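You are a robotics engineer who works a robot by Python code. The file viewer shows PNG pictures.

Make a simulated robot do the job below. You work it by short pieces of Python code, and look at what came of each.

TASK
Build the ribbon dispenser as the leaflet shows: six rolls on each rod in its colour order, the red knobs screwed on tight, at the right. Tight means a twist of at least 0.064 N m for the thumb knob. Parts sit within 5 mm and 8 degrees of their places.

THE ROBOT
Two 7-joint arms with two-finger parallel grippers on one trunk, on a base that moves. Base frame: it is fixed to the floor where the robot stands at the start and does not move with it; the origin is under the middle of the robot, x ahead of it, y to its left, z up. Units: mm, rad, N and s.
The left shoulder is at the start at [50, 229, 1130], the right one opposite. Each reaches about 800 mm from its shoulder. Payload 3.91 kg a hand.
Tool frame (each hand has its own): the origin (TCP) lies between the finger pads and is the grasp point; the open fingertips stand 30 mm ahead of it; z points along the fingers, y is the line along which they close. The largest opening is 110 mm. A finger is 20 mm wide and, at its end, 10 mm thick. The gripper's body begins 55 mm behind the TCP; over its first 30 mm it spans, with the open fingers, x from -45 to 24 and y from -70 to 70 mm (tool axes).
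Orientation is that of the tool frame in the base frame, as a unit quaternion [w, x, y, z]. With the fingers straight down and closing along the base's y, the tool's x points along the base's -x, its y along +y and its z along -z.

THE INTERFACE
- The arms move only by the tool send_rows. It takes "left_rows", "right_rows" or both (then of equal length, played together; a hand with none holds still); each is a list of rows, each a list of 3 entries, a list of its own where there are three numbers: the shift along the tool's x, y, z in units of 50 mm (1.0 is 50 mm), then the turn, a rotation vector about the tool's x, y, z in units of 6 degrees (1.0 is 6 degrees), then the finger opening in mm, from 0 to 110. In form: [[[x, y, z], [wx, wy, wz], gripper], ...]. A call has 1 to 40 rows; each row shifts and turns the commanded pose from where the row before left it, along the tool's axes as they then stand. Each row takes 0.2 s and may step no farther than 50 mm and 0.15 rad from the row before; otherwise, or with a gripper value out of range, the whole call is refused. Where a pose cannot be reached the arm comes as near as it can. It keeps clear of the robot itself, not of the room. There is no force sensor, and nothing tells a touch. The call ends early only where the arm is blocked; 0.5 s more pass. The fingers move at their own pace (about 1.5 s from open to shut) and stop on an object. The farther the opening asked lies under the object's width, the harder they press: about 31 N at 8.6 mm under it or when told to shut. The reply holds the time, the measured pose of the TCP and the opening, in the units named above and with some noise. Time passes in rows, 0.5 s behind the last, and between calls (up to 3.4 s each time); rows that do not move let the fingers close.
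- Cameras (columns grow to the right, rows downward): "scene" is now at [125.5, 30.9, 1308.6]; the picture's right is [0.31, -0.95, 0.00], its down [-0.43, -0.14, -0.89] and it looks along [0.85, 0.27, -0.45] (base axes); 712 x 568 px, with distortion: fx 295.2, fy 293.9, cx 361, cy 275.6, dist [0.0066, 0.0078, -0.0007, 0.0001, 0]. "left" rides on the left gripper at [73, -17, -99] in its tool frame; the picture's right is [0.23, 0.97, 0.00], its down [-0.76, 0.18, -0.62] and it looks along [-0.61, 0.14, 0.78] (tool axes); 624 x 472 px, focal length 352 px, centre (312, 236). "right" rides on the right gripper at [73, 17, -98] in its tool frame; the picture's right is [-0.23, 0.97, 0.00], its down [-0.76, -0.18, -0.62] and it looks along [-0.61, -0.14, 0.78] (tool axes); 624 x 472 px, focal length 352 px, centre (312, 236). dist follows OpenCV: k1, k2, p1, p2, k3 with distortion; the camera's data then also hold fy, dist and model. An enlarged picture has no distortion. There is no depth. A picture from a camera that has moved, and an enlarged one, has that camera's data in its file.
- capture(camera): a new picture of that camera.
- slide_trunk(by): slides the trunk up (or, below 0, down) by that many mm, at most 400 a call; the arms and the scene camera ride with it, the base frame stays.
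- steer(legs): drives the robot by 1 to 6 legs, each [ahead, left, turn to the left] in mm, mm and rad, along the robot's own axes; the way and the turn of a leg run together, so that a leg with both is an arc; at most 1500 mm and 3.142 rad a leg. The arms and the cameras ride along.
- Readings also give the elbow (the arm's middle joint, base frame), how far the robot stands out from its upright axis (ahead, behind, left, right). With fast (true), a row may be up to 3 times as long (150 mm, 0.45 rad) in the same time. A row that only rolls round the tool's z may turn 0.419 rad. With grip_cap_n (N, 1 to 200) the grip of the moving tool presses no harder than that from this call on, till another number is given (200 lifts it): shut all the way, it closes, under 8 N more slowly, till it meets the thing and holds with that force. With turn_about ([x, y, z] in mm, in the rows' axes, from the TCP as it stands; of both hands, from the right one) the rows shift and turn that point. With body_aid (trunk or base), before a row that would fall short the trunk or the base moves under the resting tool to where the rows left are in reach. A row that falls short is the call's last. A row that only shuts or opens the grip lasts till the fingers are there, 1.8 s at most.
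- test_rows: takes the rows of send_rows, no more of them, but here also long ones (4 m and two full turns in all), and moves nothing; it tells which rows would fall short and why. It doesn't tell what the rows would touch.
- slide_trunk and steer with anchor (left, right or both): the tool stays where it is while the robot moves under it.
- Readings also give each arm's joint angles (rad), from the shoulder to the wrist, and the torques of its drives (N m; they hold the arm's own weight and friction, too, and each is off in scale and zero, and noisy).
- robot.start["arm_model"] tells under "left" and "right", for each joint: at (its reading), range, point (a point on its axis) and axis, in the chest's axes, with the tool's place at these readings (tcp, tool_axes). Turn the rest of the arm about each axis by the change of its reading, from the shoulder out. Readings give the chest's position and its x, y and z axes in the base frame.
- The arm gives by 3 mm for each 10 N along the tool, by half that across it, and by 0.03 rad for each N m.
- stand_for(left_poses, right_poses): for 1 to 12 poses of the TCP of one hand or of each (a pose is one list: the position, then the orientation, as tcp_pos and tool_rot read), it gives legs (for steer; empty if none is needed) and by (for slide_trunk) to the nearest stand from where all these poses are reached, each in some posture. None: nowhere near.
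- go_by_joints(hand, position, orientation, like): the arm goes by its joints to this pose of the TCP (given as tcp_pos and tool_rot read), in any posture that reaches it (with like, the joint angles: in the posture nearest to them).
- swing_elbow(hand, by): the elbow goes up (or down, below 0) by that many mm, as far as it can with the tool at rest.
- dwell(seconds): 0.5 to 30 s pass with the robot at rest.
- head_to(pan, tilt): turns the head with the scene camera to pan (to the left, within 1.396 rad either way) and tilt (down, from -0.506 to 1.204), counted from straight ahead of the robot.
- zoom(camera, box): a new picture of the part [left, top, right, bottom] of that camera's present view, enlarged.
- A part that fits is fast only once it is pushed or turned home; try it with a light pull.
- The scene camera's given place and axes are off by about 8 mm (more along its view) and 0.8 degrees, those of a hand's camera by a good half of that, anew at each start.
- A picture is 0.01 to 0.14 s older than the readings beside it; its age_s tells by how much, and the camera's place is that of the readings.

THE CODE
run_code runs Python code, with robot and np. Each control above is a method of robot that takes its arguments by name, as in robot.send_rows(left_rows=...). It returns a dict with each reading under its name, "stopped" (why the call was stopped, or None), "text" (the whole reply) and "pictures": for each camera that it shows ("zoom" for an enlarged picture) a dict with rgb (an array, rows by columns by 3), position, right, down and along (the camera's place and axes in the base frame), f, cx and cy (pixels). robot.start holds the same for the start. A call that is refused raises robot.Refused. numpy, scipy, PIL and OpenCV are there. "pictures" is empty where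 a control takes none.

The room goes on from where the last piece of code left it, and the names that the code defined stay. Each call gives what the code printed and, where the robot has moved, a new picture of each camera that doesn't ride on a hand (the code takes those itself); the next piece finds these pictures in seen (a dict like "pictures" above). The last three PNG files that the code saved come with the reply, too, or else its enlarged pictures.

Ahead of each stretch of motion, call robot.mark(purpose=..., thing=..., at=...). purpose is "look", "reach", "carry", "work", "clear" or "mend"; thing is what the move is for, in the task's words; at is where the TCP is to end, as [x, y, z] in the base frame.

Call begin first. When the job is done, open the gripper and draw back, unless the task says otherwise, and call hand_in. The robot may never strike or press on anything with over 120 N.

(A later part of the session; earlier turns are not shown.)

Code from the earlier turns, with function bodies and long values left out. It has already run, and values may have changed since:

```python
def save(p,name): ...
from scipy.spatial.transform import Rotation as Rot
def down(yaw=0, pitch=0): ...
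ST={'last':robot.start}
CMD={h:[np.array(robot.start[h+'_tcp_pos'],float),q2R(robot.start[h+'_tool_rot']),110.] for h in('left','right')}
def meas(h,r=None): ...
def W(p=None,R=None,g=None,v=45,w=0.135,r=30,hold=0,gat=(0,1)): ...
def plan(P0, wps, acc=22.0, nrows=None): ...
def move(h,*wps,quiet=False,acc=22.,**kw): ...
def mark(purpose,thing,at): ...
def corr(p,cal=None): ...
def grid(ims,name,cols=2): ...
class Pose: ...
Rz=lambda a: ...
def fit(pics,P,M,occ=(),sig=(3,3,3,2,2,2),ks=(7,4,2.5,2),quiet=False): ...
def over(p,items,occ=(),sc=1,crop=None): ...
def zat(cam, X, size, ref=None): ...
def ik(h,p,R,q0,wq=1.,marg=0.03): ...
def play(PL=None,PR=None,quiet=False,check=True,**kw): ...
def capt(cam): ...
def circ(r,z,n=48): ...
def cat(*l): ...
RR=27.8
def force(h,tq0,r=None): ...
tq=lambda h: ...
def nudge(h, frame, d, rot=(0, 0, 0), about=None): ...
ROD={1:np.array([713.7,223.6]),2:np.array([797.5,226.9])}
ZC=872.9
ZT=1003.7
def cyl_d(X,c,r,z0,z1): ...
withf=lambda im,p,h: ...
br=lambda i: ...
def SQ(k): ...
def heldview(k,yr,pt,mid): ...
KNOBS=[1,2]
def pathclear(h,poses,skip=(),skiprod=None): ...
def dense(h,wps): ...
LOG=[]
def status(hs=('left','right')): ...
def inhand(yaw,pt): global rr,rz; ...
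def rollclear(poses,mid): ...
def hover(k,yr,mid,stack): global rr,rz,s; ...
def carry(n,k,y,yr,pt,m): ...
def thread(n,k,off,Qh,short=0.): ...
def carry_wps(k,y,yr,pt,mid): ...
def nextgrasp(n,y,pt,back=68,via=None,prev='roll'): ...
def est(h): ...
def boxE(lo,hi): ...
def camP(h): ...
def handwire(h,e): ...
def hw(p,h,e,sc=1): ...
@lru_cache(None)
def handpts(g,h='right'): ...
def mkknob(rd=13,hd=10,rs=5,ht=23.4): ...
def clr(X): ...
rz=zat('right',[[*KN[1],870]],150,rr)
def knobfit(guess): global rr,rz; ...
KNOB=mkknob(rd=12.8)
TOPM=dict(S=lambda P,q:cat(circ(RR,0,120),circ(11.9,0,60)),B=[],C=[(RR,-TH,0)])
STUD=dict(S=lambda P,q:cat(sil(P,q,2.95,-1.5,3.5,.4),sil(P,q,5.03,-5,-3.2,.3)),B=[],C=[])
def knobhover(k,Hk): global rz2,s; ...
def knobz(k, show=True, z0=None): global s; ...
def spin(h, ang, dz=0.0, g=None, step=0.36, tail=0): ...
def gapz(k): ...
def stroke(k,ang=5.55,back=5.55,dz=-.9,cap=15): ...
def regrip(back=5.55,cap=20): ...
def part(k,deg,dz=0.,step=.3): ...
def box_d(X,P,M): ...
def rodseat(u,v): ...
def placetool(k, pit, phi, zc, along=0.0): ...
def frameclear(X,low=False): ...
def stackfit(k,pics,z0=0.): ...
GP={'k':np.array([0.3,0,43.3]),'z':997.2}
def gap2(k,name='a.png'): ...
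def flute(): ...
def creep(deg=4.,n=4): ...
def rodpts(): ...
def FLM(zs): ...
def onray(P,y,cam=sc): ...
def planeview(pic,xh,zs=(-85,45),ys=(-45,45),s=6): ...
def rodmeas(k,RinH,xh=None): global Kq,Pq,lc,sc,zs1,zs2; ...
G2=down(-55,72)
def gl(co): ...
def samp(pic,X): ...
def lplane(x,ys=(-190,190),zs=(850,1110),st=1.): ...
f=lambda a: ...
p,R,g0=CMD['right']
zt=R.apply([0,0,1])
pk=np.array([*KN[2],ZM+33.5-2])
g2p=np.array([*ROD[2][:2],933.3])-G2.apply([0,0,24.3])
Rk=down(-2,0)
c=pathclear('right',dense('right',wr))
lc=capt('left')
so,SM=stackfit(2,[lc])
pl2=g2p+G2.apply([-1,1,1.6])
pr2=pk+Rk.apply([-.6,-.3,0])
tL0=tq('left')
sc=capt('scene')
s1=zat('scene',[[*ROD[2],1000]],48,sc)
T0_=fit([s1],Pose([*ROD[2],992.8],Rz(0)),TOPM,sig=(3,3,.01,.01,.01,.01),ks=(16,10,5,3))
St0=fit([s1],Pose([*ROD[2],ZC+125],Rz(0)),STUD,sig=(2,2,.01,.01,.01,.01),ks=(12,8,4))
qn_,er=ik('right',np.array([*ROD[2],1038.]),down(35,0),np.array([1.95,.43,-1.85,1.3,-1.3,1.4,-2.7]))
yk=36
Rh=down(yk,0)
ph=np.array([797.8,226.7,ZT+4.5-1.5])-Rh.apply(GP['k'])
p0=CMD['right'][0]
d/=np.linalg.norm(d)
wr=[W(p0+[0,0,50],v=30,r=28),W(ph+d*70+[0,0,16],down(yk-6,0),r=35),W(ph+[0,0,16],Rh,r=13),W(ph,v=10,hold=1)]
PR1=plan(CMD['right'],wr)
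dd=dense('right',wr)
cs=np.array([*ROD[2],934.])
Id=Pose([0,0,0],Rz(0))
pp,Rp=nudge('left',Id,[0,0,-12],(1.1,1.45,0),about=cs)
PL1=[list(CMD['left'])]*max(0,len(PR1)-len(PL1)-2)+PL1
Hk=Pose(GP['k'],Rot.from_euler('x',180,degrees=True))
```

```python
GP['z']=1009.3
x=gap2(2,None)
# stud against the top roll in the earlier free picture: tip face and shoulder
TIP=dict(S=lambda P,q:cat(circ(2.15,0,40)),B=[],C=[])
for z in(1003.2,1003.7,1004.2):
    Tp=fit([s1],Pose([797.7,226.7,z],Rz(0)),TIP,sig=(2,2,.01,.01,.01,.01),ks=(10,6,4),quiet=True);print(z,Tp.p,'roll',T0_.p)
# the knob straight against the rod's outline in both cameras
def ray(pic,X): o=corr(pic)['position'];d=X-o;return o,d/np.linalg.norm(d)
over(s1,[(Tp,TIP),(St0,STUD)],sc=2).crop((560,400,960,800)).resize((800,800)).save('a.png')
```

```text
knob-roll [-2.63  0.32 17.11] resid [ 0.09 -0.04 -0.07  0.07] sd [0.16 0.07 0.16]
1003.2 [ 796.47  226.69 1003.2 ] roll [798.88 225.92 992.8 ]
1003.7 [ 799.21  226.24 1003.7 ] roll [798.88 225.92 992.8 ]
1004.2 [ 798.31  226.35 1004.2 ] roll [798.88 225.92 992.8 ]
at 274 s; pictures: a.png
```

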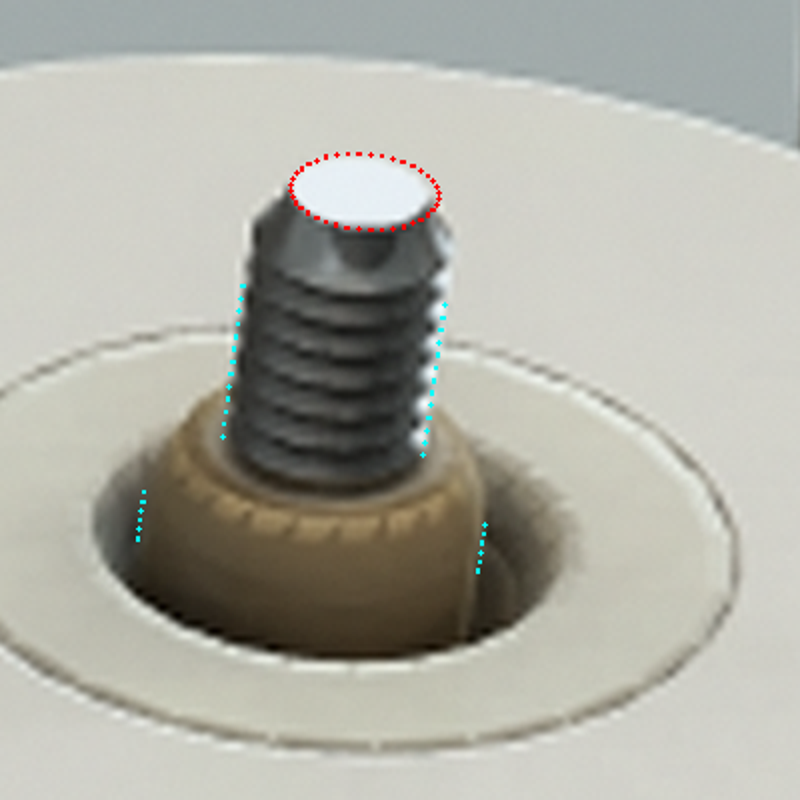

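```python
p,R,g=CMD['right'];R=R*Rot.from_rotvec([0,0,.02])
move('right',W(p+[2.2,.2,-4.6],R,v=4,hold=1));GP['z']=1005.3
x=gap2(2)
```

```text
right t 274.9 cmd [ 799.96  227.3  1034.5 ] err [0.64 0.2  2.6 ] fk [0.61 0.07 2.99] rot [-0.08 -0.51  0.06] open 25.1 | q [1.798, 0.202, -1.672, 0.923, -1.365, 1.658, -3.0] tq [15.22, -0.43, 4.09, -1.17, 0.04, 0.09, 0.11]
knob-roll [-0.12  1.37 12.32] resid [ 0.03 -0.02 -0.02  0.03] sd [0.16 0.07 0.16]
at 275 s; pictures: scene, a.png
```

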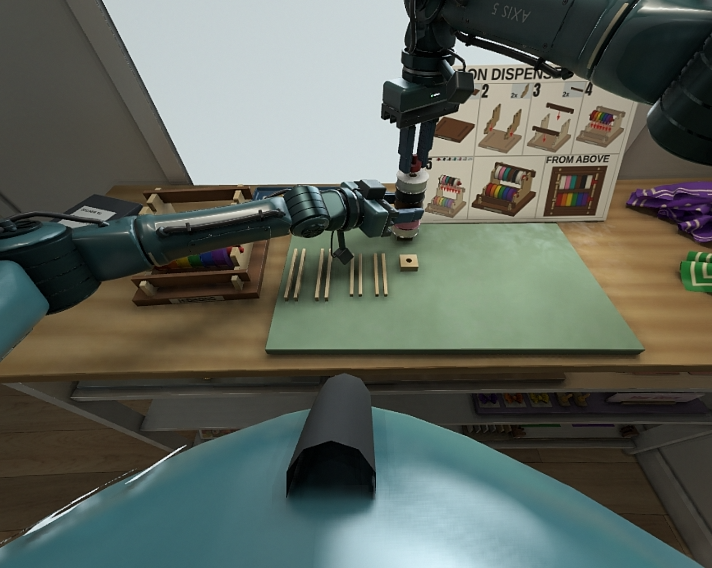

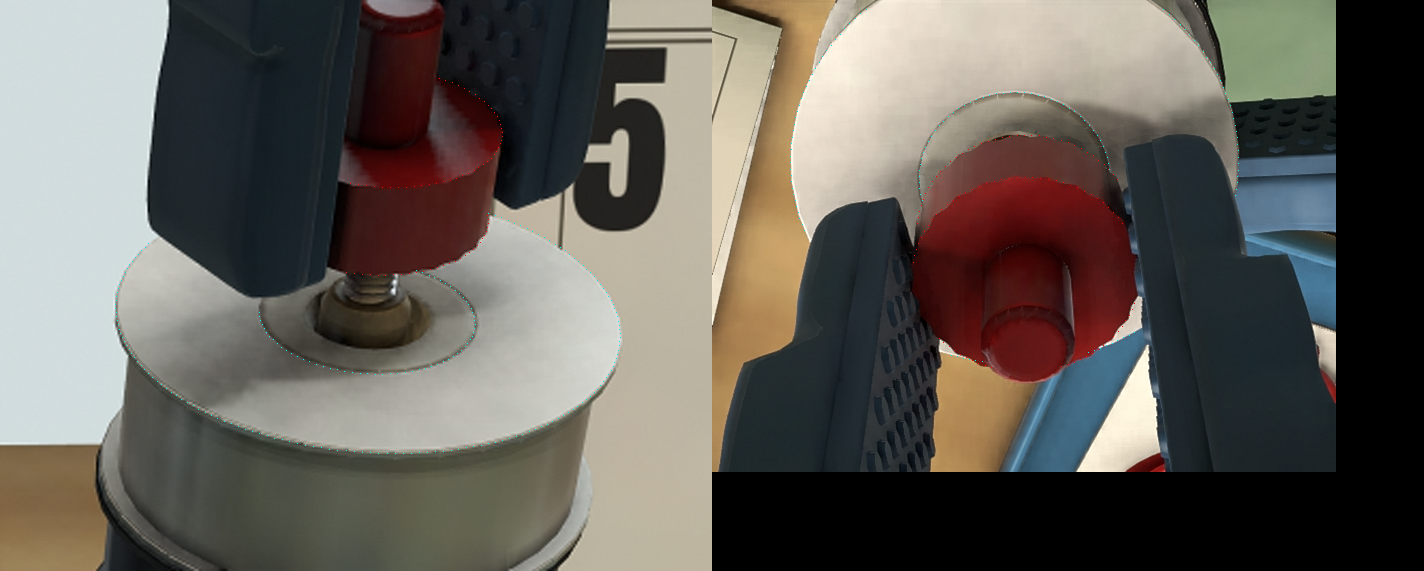

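```python
p,R,g=CMD['right'];t0=tq('right')
mark('work','red knob',p+[.2,-.9,-6.6])
move('right',W(p+[.2,-.9,-.8],v=3,r=.3),W(p+[.2,-.9,-6.6],v=3,hold=1));GP['z']=1000
print('F',force('right',t0));x=gap2(2)
```

```text
right t 275.9 cmd [ 800.16  226.4  1027.9 ] err [ 0.54 -1.3   5.2 ] fk [-0.06  0.09  3.82] rot [-0.08 -0.51  0.06] open 25.1 | q [1.789, 0.209, -1.674, 0.935, -1.368, 1.648, -2.997] tq [14.11, 0.48, 3.62, -0.6, 0.12, -0.03, 0.08]
F [-5.04 -3.06 -3.14  0.72 -0.99  0.04]
knob-roll [-0.14  0.76  6.76] resid [ 0.05 -0.02 -0.04  0.04] sd [0.16 0.07 0.17]
at 276 s; pictures: scene, a.png
```

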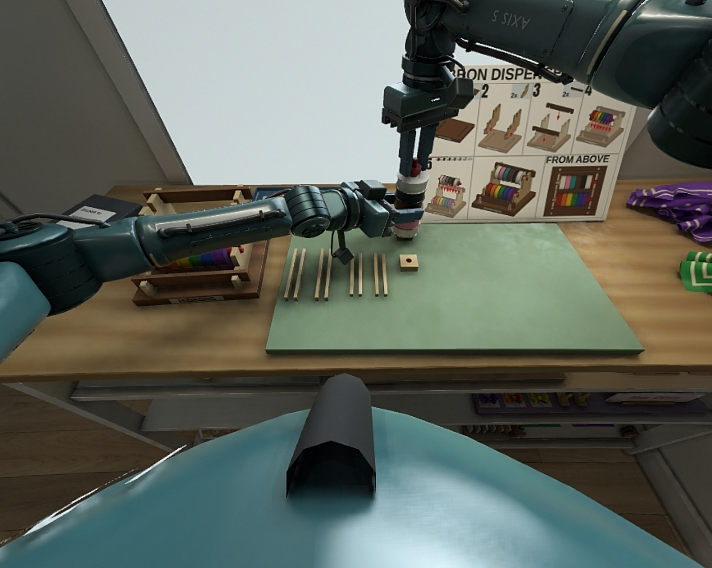

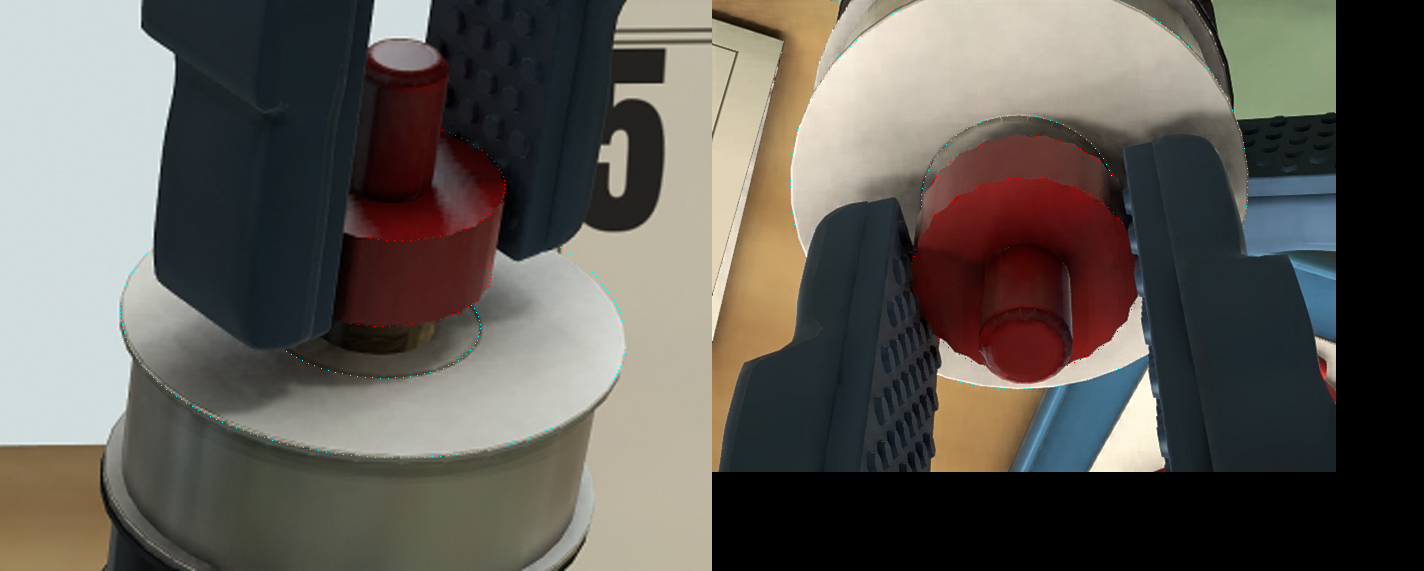

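```python
f0=flute();print(f0[:2])
play(PR=spin('right',5.85,-1.2,step=.36));f1=flute();print(f1[:2]);GP['z']=999.2
x=gap2(2);print('left',force('left',tL0))
```

```text
([0.078, 6.3, 0.076, 7.0], array([ 0.2, -0.3, 32.6]))
right t 280.0 cmd [ 800.16  226.4  1026.7 ] err [ 0.04 -1.1   3.4 ] fk [ 0.57 -1.04  3.16] rot [ 0.06 -0.1  -0.08] open 24.8 | q [1.944, 0.162, -2.039, 0.93, -1.038, 1.492, 2.793] tq [14.83, -0.21, 3.33, -3.09, -0.08, -0.12, 0.13]
([0.075, 4.0, 0.078, 4.9], array([-0.2, -0.4, 32.3]))
knob-roll [ 0.09 -0.09  5.1 ] resid [ 0.1  -0.07 -0.03  0.11] sd [0.13 0.08 0.14]
left [  4.49  -2.59 -12.75   0.59   0.61  -0.38]
at 280 s; pictures: scene, a.png
```

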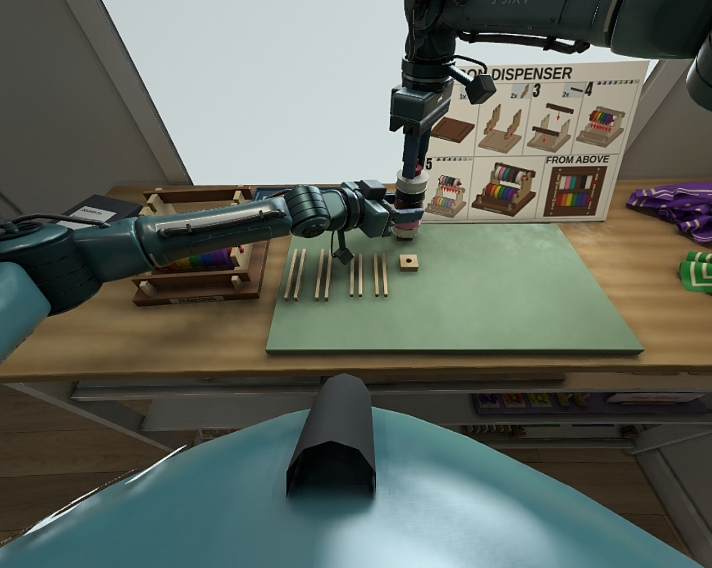

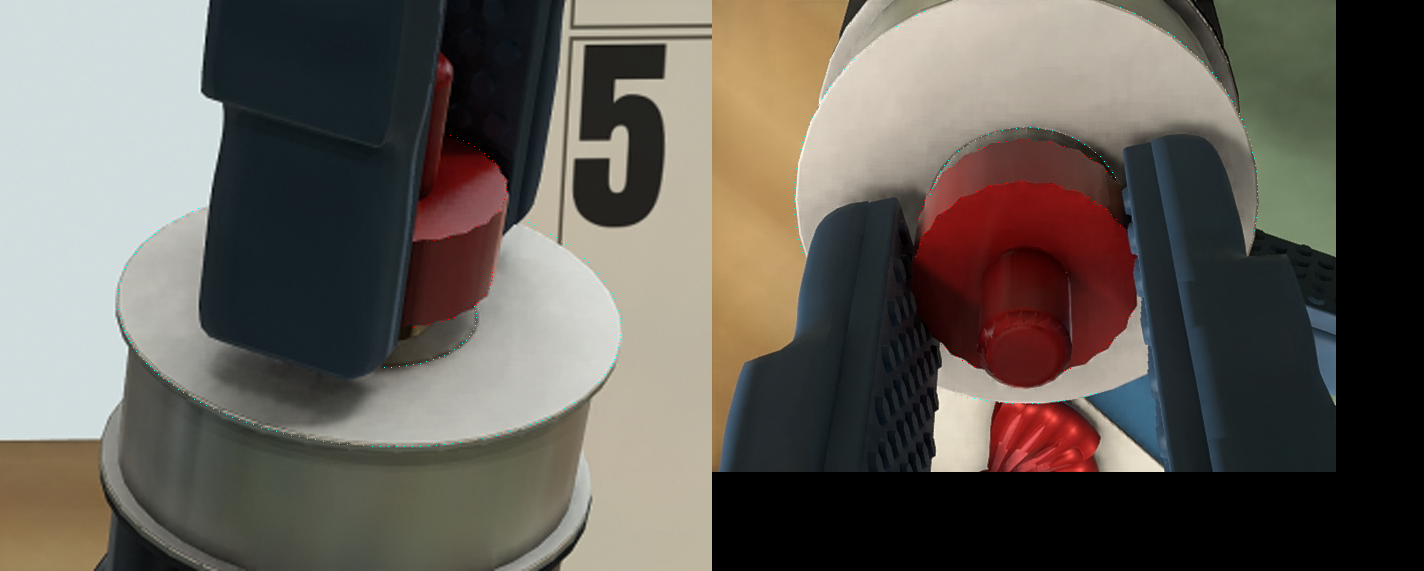

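```python
def regrip2(back=5.7,cap=15,dz=0.):
    mark('work','red knob',CMD['right'][0])
    p,R,g=CMD['right'];play(PR=[[p,R,34]]+spin('right',-back,dz,g=34,step=.41),quiet=True)
    play(PR=[[*CMD['right'][:2],10]],quiet=True,grip_cap_n=cap);f0=flute();print('closed',meas('right')[2],'q7',ST['last']['right_joint angles'][6],'flute',f0[:2],'tq7',tq('right')[6]);return f0
regrip2(5.65,15,.6)
GP['z']=998.7;x=gap2(2)
```

```text
closed 23.8 q7 -2.796 flute ([0.078, 10.6, 0.076, 11.0], array([-0.4, -0.3, 32.4])) tq7 0.2
knob-roll [-0.04 -0.22  4.9 ] resid [ 0.14 -0.05 -0.12  0.08] sd [0.18 0.07 0.18]
at 285 s; pictures: scene, a.png
```

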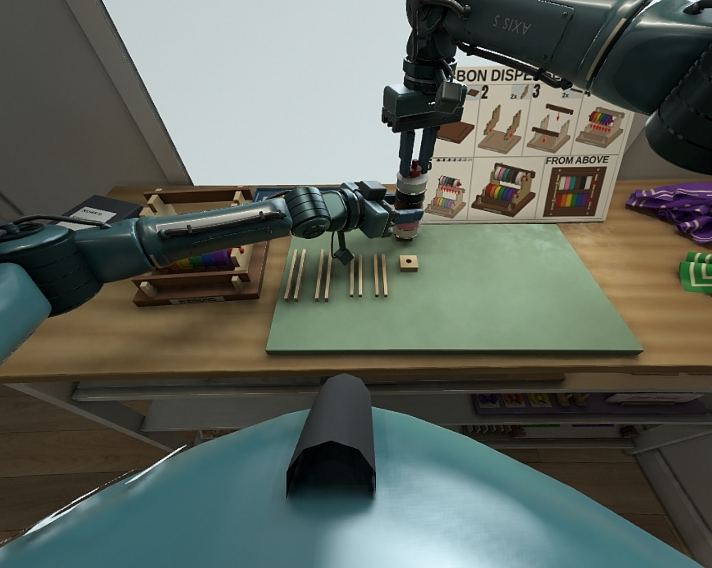

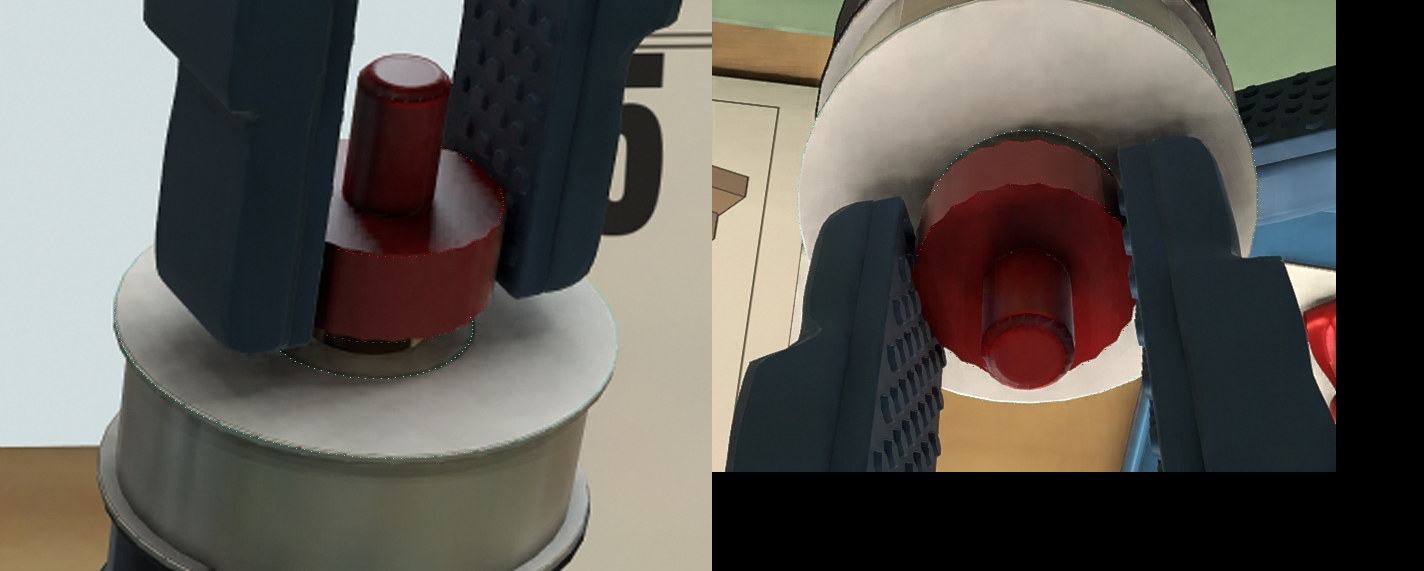

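```python
play(PR=spin('right',5.65,-1.2,step=.36));f1=flute();print(f1[:2]);GP['z']=997.8
x=gap2(2);print('left',force('left',tL0))
```

```text
right t 289.5 cmd [ 800.16  226.4  1026.1 ] err [-1.16 -0.2   2.1 ] fk [-0.55 -0.31  2.47] rot [-0.2  -0.11 -0.18] open 23.8 | q [1.939, 0.166, -2.033, 0.941, -1.047, 1.487, 2.801] tq [15.75, 1.03, 3.28, -2.31, 0.09, -0.35, 0.2]
([0.07, 7.3, 0.076, 8.2], array([-0.3, -0.4, 32.3]))
knob-roll [-0.56  0.13  4.23] resid [ 0.04 -0.03 -0.01  0.05] sd [0.13 0.08 0.14]
left [  2.03  -1.06 -11.97   0.61   0.54  -0.11]
at 289 s; pictures: scene, a.png
```

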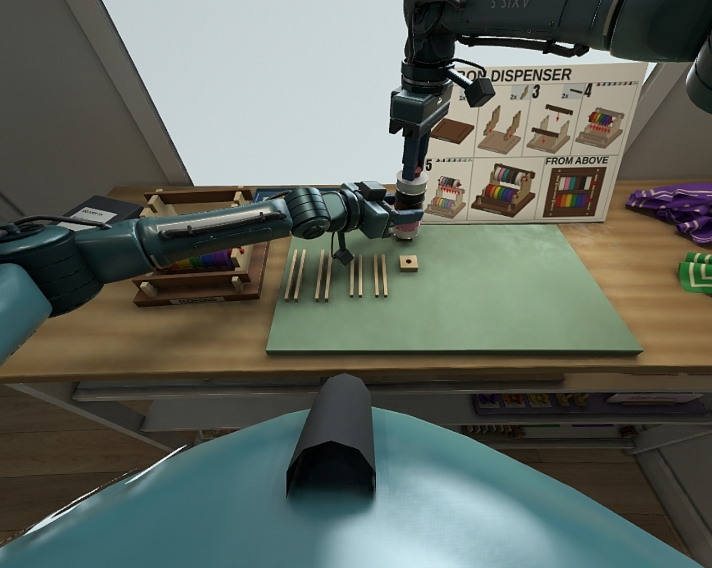

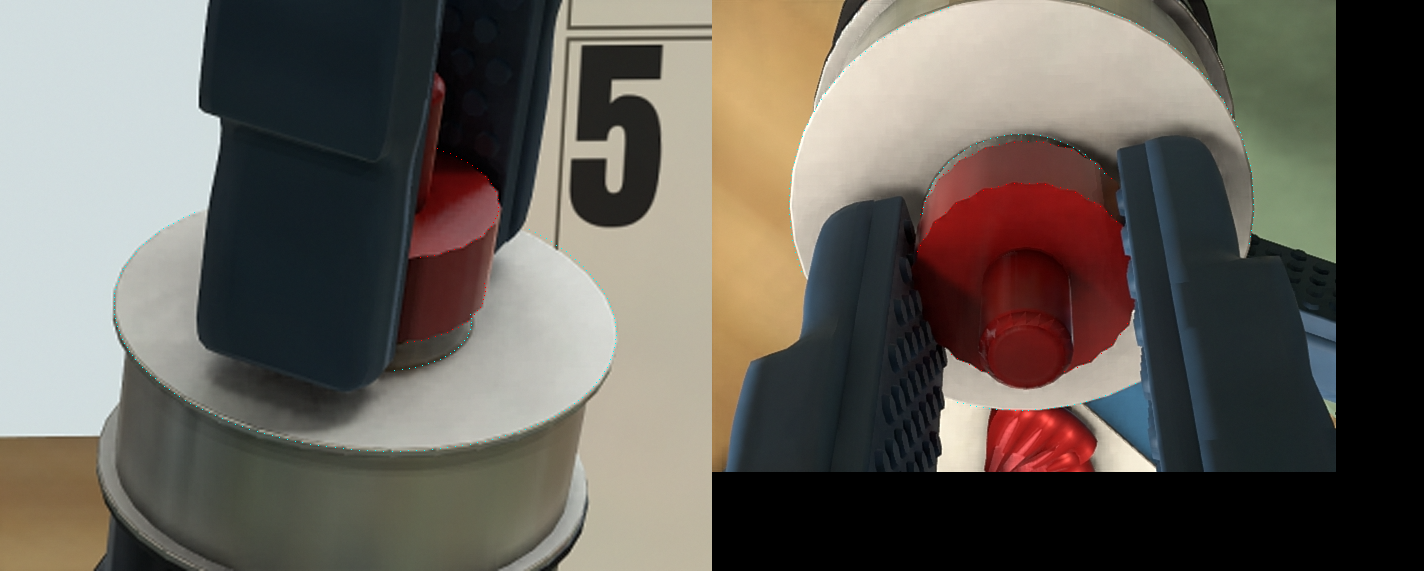

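```python
p,R,g=CMD['right'];PR1=[[p,R,34]]+spin('right',-5.65,.6,g=34,step=.41)
pp,Rp=nudge('left',Id,[0,0,-4.2],(.45,.55,0),about=cs+[0,0,-12]);PL1=plan(CMD['left'],[W(pp,Rp,v=1.5,hold=1)])
mark('work','red knob',p);play(PL=[list(CMD['left'])]*3+PL1,PR=PR1)
play(PR=[[*CMD['right'][:2],0]],quiet=True,grip_cap_n=25);f0=flute();print('closed',meas('right')[2],'q7',ST['last']['right_joint angles'][6],'flute',f0[:2],'tq7',tq('right')[6])
print('left',force('left',tL0));x=gap2(2)
```

```text
left t 293.9 cmd [786.38 244.7  925.94] err [ 1.92 -0.9  13.66] fk [ 1.   -2.45 11.85] rot [-1.27 -1.48 -0.4 ] open 51.0 | q [1.244, 0.41, -1.536, 1.501, 0.84, -0.23, 0.466] tq [4.64, 0.75, -1.9, -1.04, 0.46, -2.47, -0.08]
right t 293.9 cmd [ 800.16  226.4  1026.7 ] err [ 1.04 -0.7   2.7 ] fk [ 0.92 -1.43  0.98] rot [ 0.21 -0.43 -0.08] open 33.7 | q [1.765, 0.216, -1.648, 0.944, -1.4, 1.649, -2.789] tq [15.55, -0.35, 4.01, -1.04, 0.14, 0.0, 0.19]
closed 24.2 q7 -2.791 flute ([0.07, 14.3, 0.076, 14.6], array([-0.4, -0.3, 32.6])) tq7 0.19
left [  1.7   -2.13 -16.04   0.81   0.42   0.51]
knob-roll [-0.06  0.57  4.08] resid [ 0.07 -0.02 -0.06  0.04] sd [0.18 0.07 0.18]
at 295 s; pictures: scene, a.png
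```

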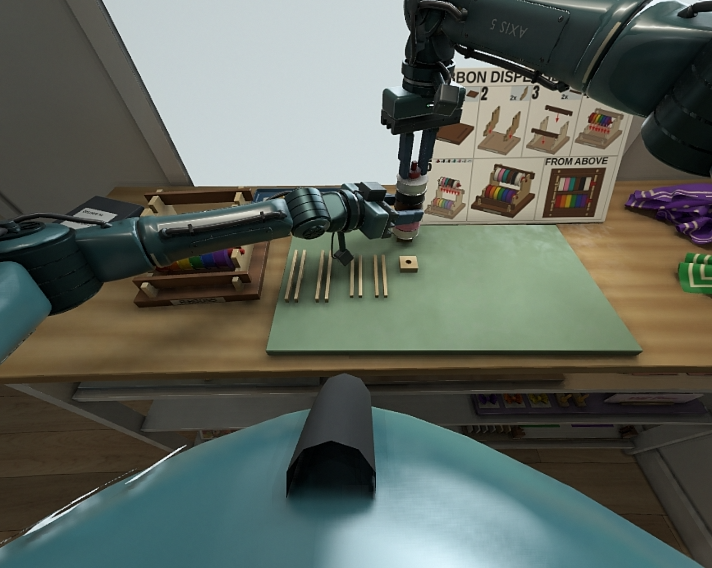

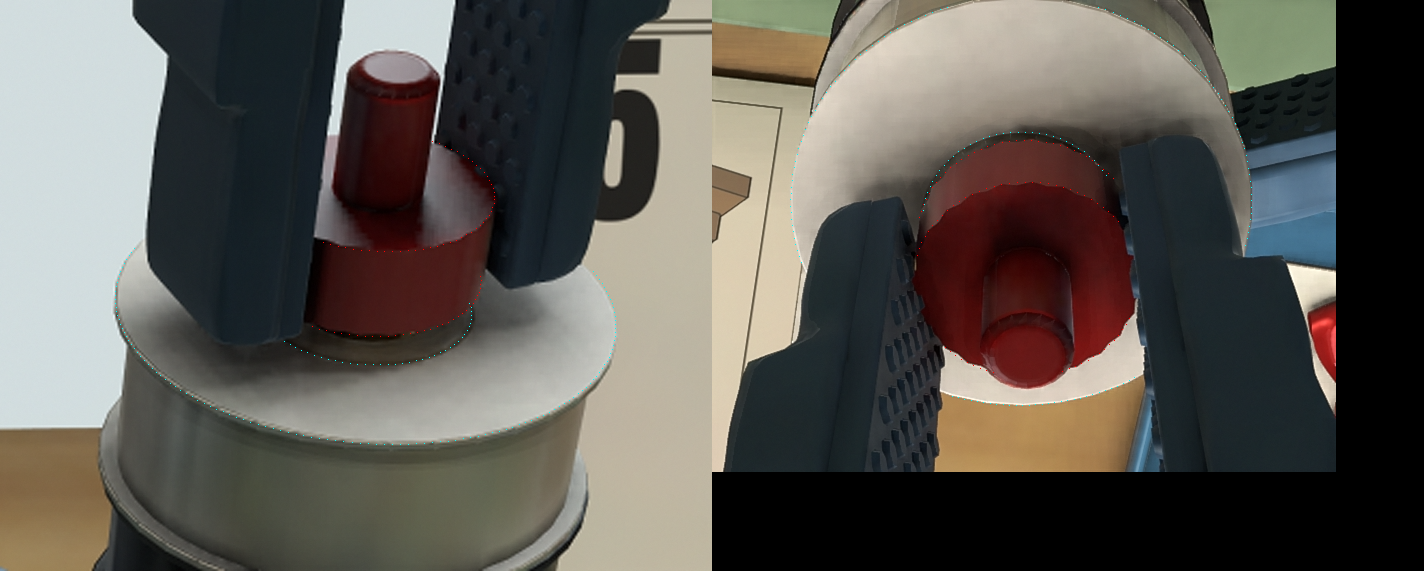

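```python
r_=robot.capture(camera='right');print([k for k in r_])
def tq7(n=8):
    v=[]
    for i in range(n):
        r_=robot.capture(camera='right')
        if 'right_joint torques' in r_: v.append(r_['right_joint torques'][6])
    return (round(float(np.mean(v)),3),round(float(np.std(v)),3)) if v else tq('right')[6]
print('before',tq7())
play(PR=spin('right',np.radians(230),-.8,step=.33));f1=flute();print(f1[:2],'tq7',tq7());GP['z']=997.2
x=gap2(2)
```

```text
['stopped', 'text', 'taken', 'pictures']
before 0.19
right t 298.6 cmd [ 800.16  226.4  1025.9 ] err [ 0.04 -0.3   3.  ] fk [ 0.31 -1.88  3.94] rot [-0.19 -0.31  0.01] open 23.2 | q [1.869, 0.192, -1.874, 0.932, -1.194, 1.559, 1.19] tq [15.56, -0.12, 4.42, -1.81, 0.02, -0.42, 0.12]
([0.073, 7.5, 0.076, 6.7], array([-0.9, -0.2, 32.4])) tq7 0.12
knob-roll [-0.52  0.5   3.72] resid [ 0.17 -0.04  0.16  0.08] sd [0.1  0.07 0.1 ]
at 299 s; pictures: scene, a.png
```

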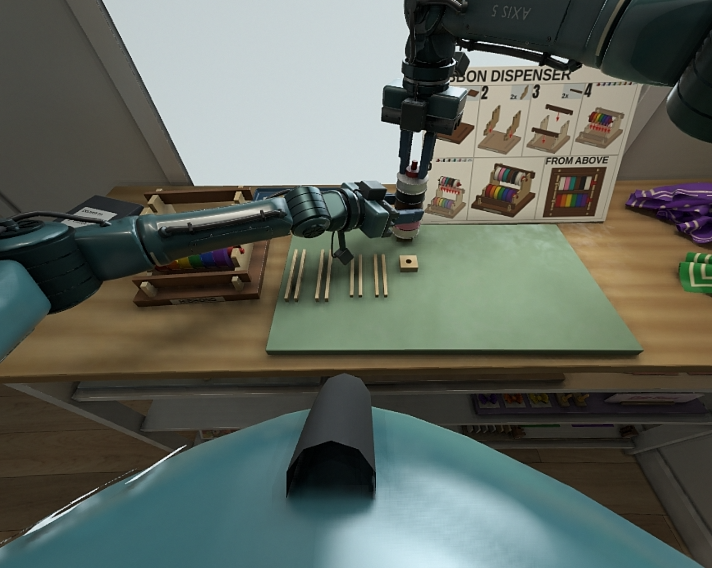

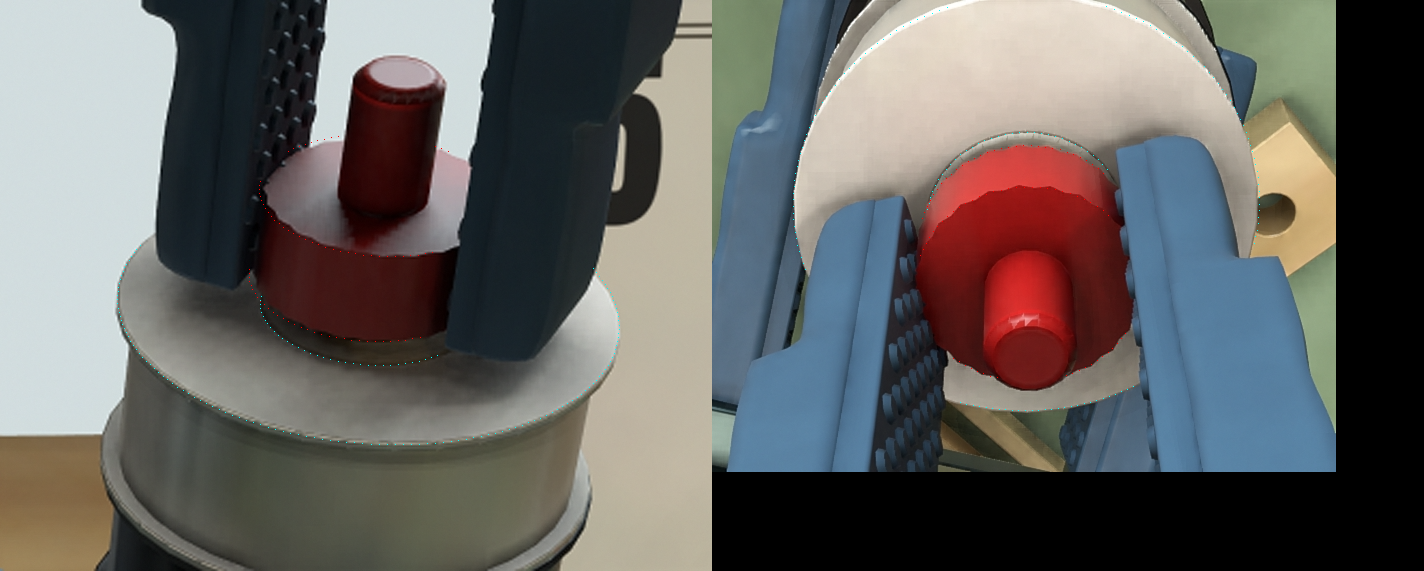

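```python
play(PR=spin('right',np.radians(50),-.1,step=.2));f1=flute();print(f1[:2]);x=gap2(2)
```

```text
right t 300.4 cmd [ 800.16  226.4  1025.8 ] err [-0.06  0.1   3.  ] fk [ 0.19 -2.25  3.69] rot [-0.25  0.05  0.  ] open 23.2 | q [1.894, 0.182, -1.934, 0.929, -1.138, 1.536, 2.051] tq [15.64, -1.08, 4.15, -2.36, 0.31, -0.66, 0.1]
([0.048, 6.5, 0.075, 6.9], array([-1. , -0.3, 32.4]))
knob-roll [-0.32  2.03  2.69] resid [ 0.5  -0.31  0.24  0.54] sd [0.1  0.08 0.11]
at 300 s; pictures: scene, a.png
```

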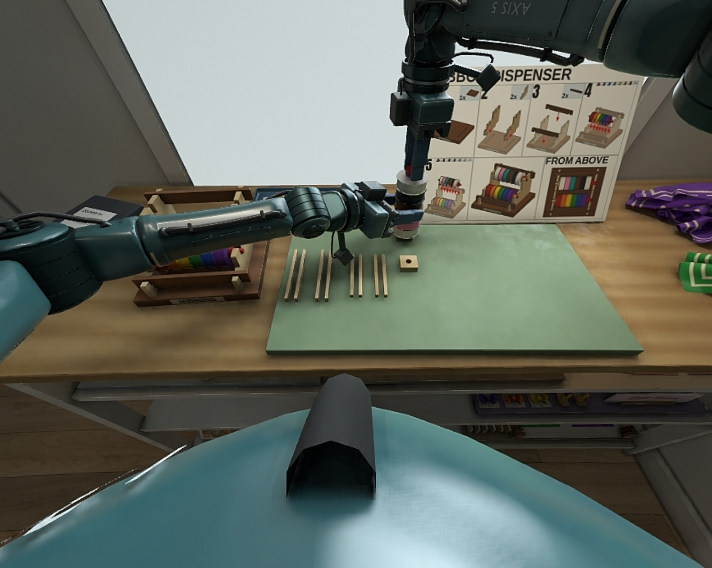

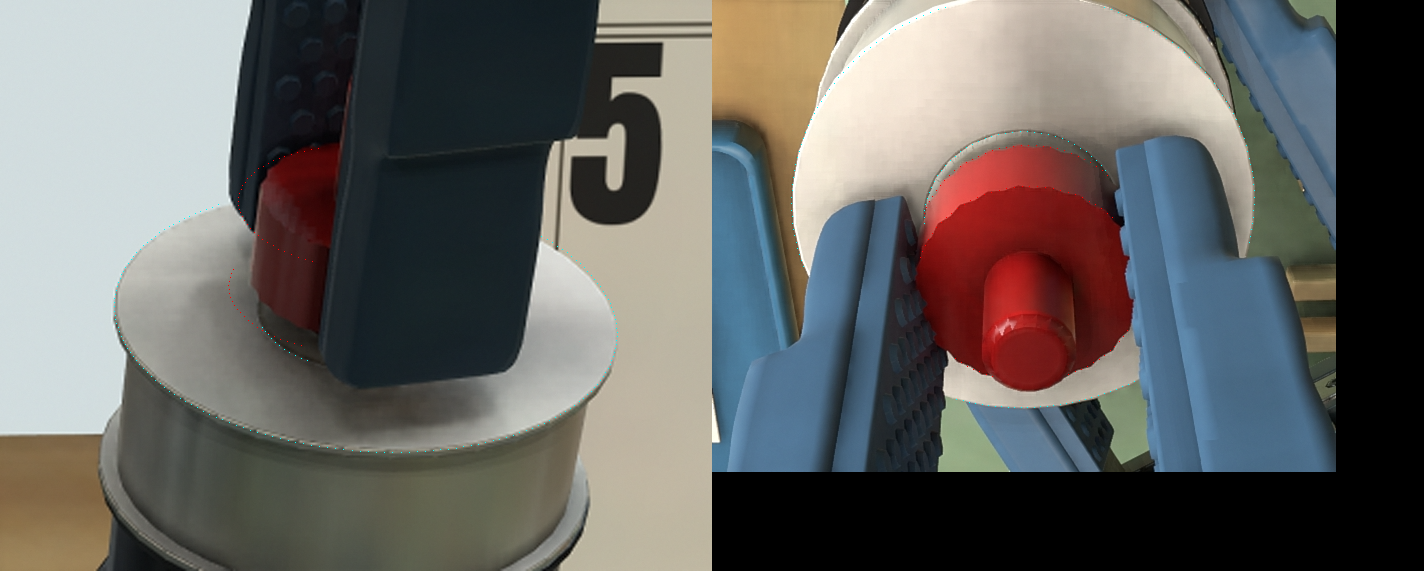

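```python
play(PR=spin('right',np.radians(46),-.1,step=.18));f1=flute();print(f1[:2]);GP['z']=996.9;x=gap2(2);print('left',force('left',tL0))
```

```text
right t 302.3 cmd [ 800.16  226.4  1025.7 ] err [-0.26  0.2   2.9 ] fk [ 0.5  -0.69  2.86] rot [-0.21  0.15  0.25] open 23.2 | q [1.93, 0.164, -2.028, 0.93, -1.051, 1.494, 2.831] tq [14.49, 0.68, 3.5, -2.59, -0.16, -0.69, 0.15]
([0.071, 6.8, 0.077, 6.8], array([-1. , -0.3, 32.5]))
knob-roll [-0.19  0.58  3.35] resid [ 0.05 -0.03 -0.02  0.06] sd [0.13 0.08 0.14]
left [  3.07  -3.49 -17.28   0.5    0.23   0.36]
at 302 s; pictures: scene, a.png
```

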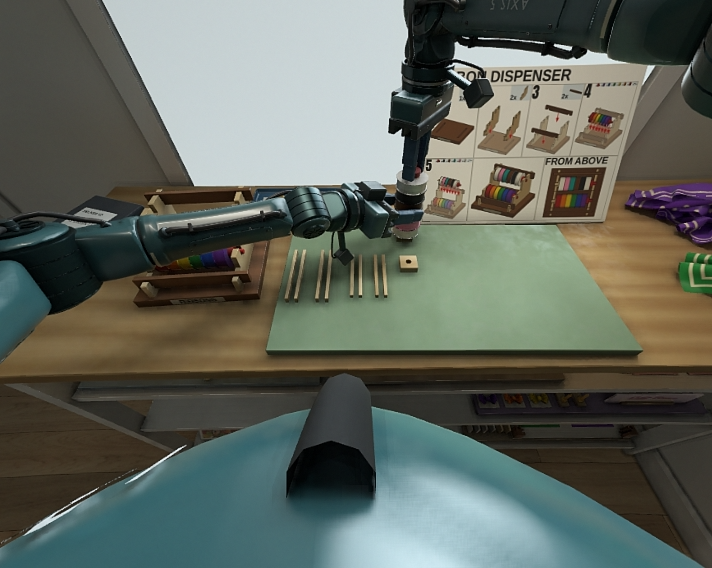

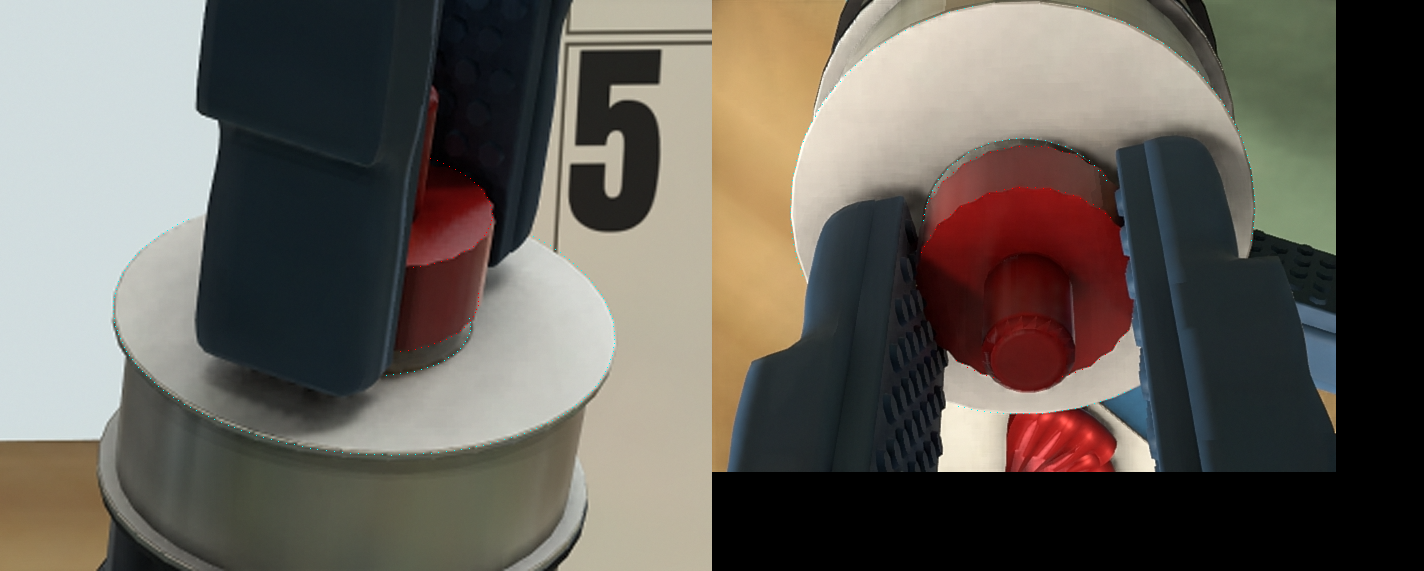

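```python
regrip2(5.65,27,.3);x=gap2(2,None)
play(PR=spin('right',np.radians(50),-.15,step=.2));f1=flute();print(f1[:2]);x=gap2(2)
```

```text
closed 24.6 q7 -2.751 flute ([0.078, 12.7, 0.074, 13.2], array([-1.2, -0.4, 32.3])) tq7 0.17
knob-roll [-0.3   0.63  4.04] resid [ 0.05 -0.01 -0.04  0.02] sd [0.19 0.07 0.18]
right t 309.9 cmd [ 800.16  226.4  1025.85] err [-0.66 -1.6   2.05] fk [ 0.25 -2.36  1.98] rot [-0.06 -0.22 -0.19] open 24.2 | q [1.778, 0.215, -1.679, 0.944, -1.374, 1.639, -1.876] tq [16.06, -0.42, 4.57, -0.65, 0.33, -0.22, 0.19]
([0.071, 14.2, 0.075, 14.3], array([-1.2, -0.4, 32.2]))
knob-roll [-0.3   0.41  3.64] resid [-0.02 -0.01  0.01  0.01] sd [0.16 0.09 0.17]
at 310 s; pictures: scene, a.png
```

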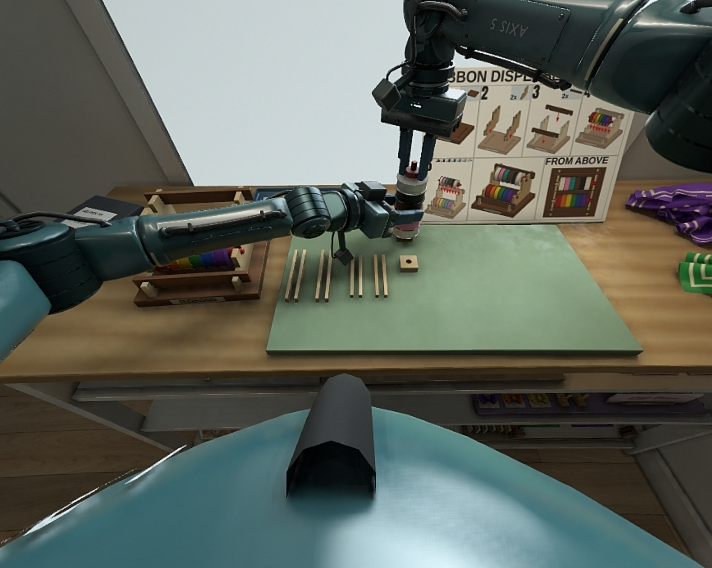

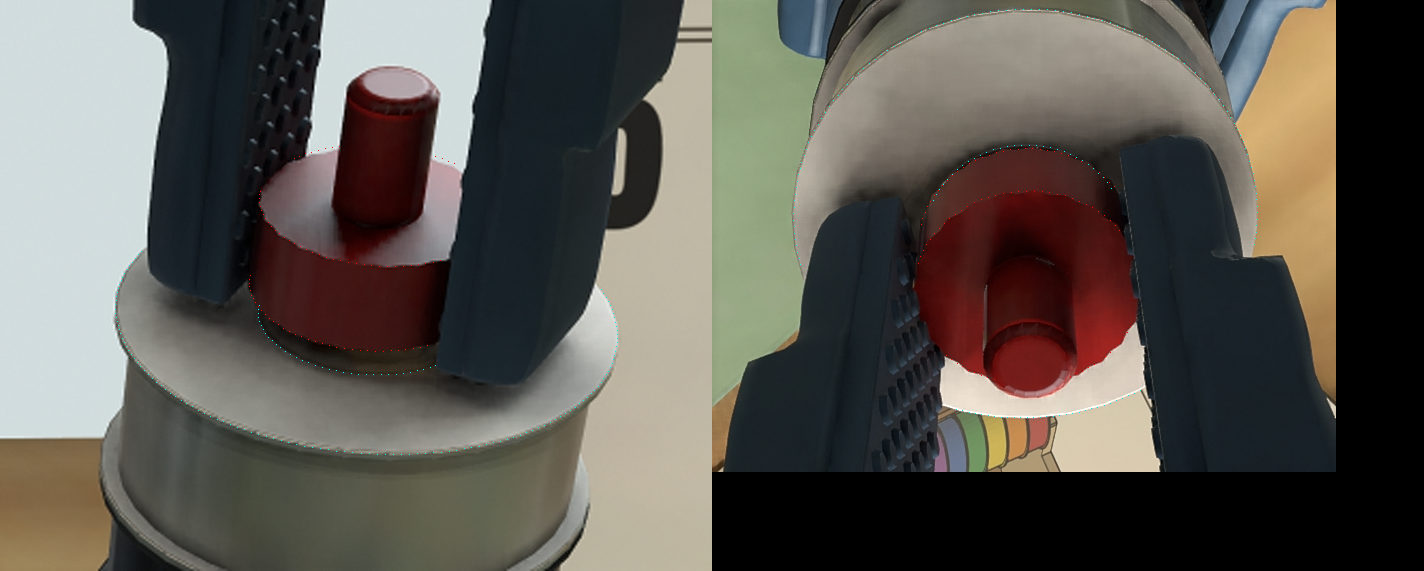

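```python
GP['k']=np.array([-1.1,-.35,32.3])
play(PR=spin('right',np.radians(50),-.15,step=.2));f1=flute();print(f1[:2]);x=gap2(2);print('left',force('left',tL0))
```

```text
right t 311.4 cmd [ 800.16  226.4  1025.7 ] err [ 0.84 -0.1   2.2 ] fk [ 0.93 -1.23  2.44] rot [-0.25  0.06  0.49] open 23.1 | q [1.789, 0.204, -1.705, 0.927, -1.347, 1.632, -1.023] tq [16.57, -0.56, 4.09, -1.57, -0.01, -0.44, 0.28]
([0.024, 5.2, 0.073, 5.7], array([-2.3, -0.3, 32.2]))
knob-roll [-0.14  1.35  3.  ] resid [ 0.78  0.56  0.16 -0.94] sd [0.1  0.09 0.12]
left [  1.1   -0.61 -14.95   0.77   0.79  -0.45]
at 311 s; pictures: scene, a.png
```

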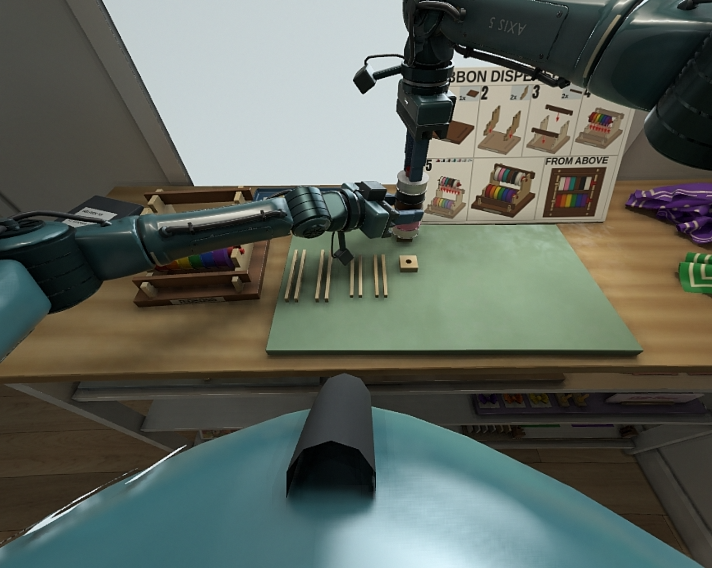

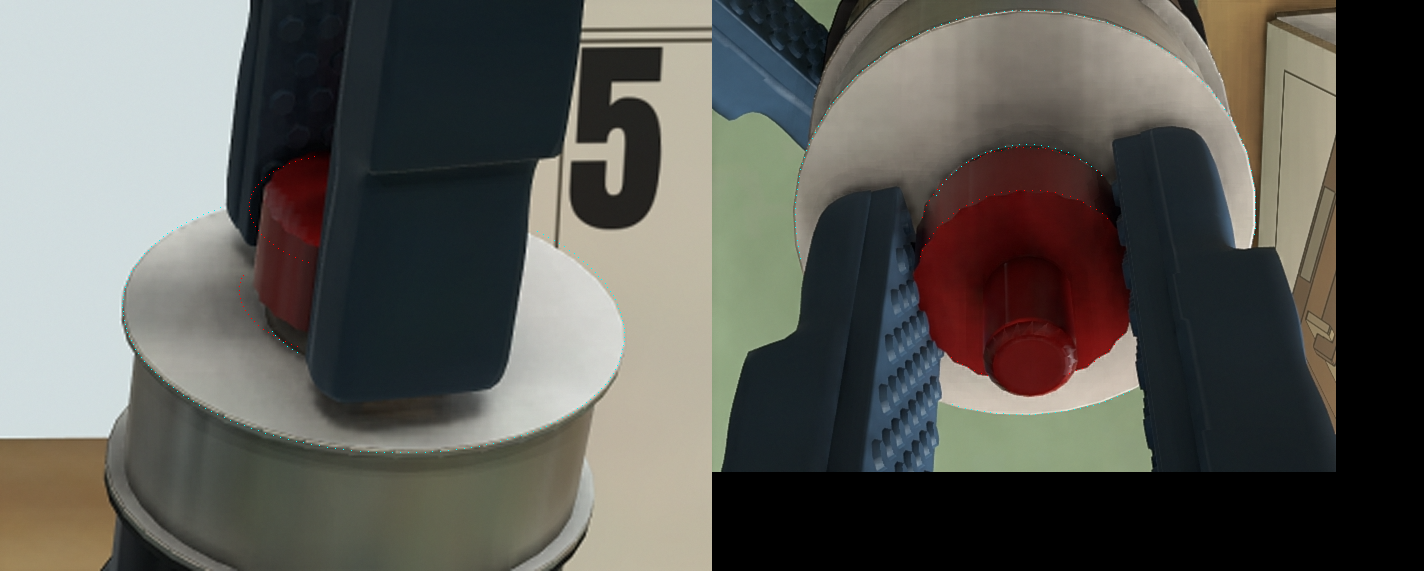

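```python
f=creep(12,4)
v=[tq('right')[6]]
for i in range(3):
    r_=robot.dwell(seconds=.5);ST['last']=r_;v.append(tq('right')[6])
print(v,np.mean(v),meas('right')[2])
un=[r['right_joint torques'][6] for h,r,c in LOG if h=='right' and 270<r['t']<310];print('unloaded',un,np.mean(un),np.std(un))
save(f[2],'a.png')
```

```text
flute ([0.042, 5.6, 0.074, 6.2], array([-2.5, -0.3, 32.2])) tq7 0.3 q7 -0.812 roterr [-0.32  0.    0.24]
[np.float64(0.3), np.float64(0.2), np.float64(0.14), np.float64(0.17)] 0.2025 23.1
unloaded [0.14, 0.15, 0.11, 0.08, 0.13, 0.2, 0.19, 0.12, 0.1, 0.15, 0.19] 0.14181818181818182 0.037372372347444484
at 314 s; pictures: scene, a.png
```

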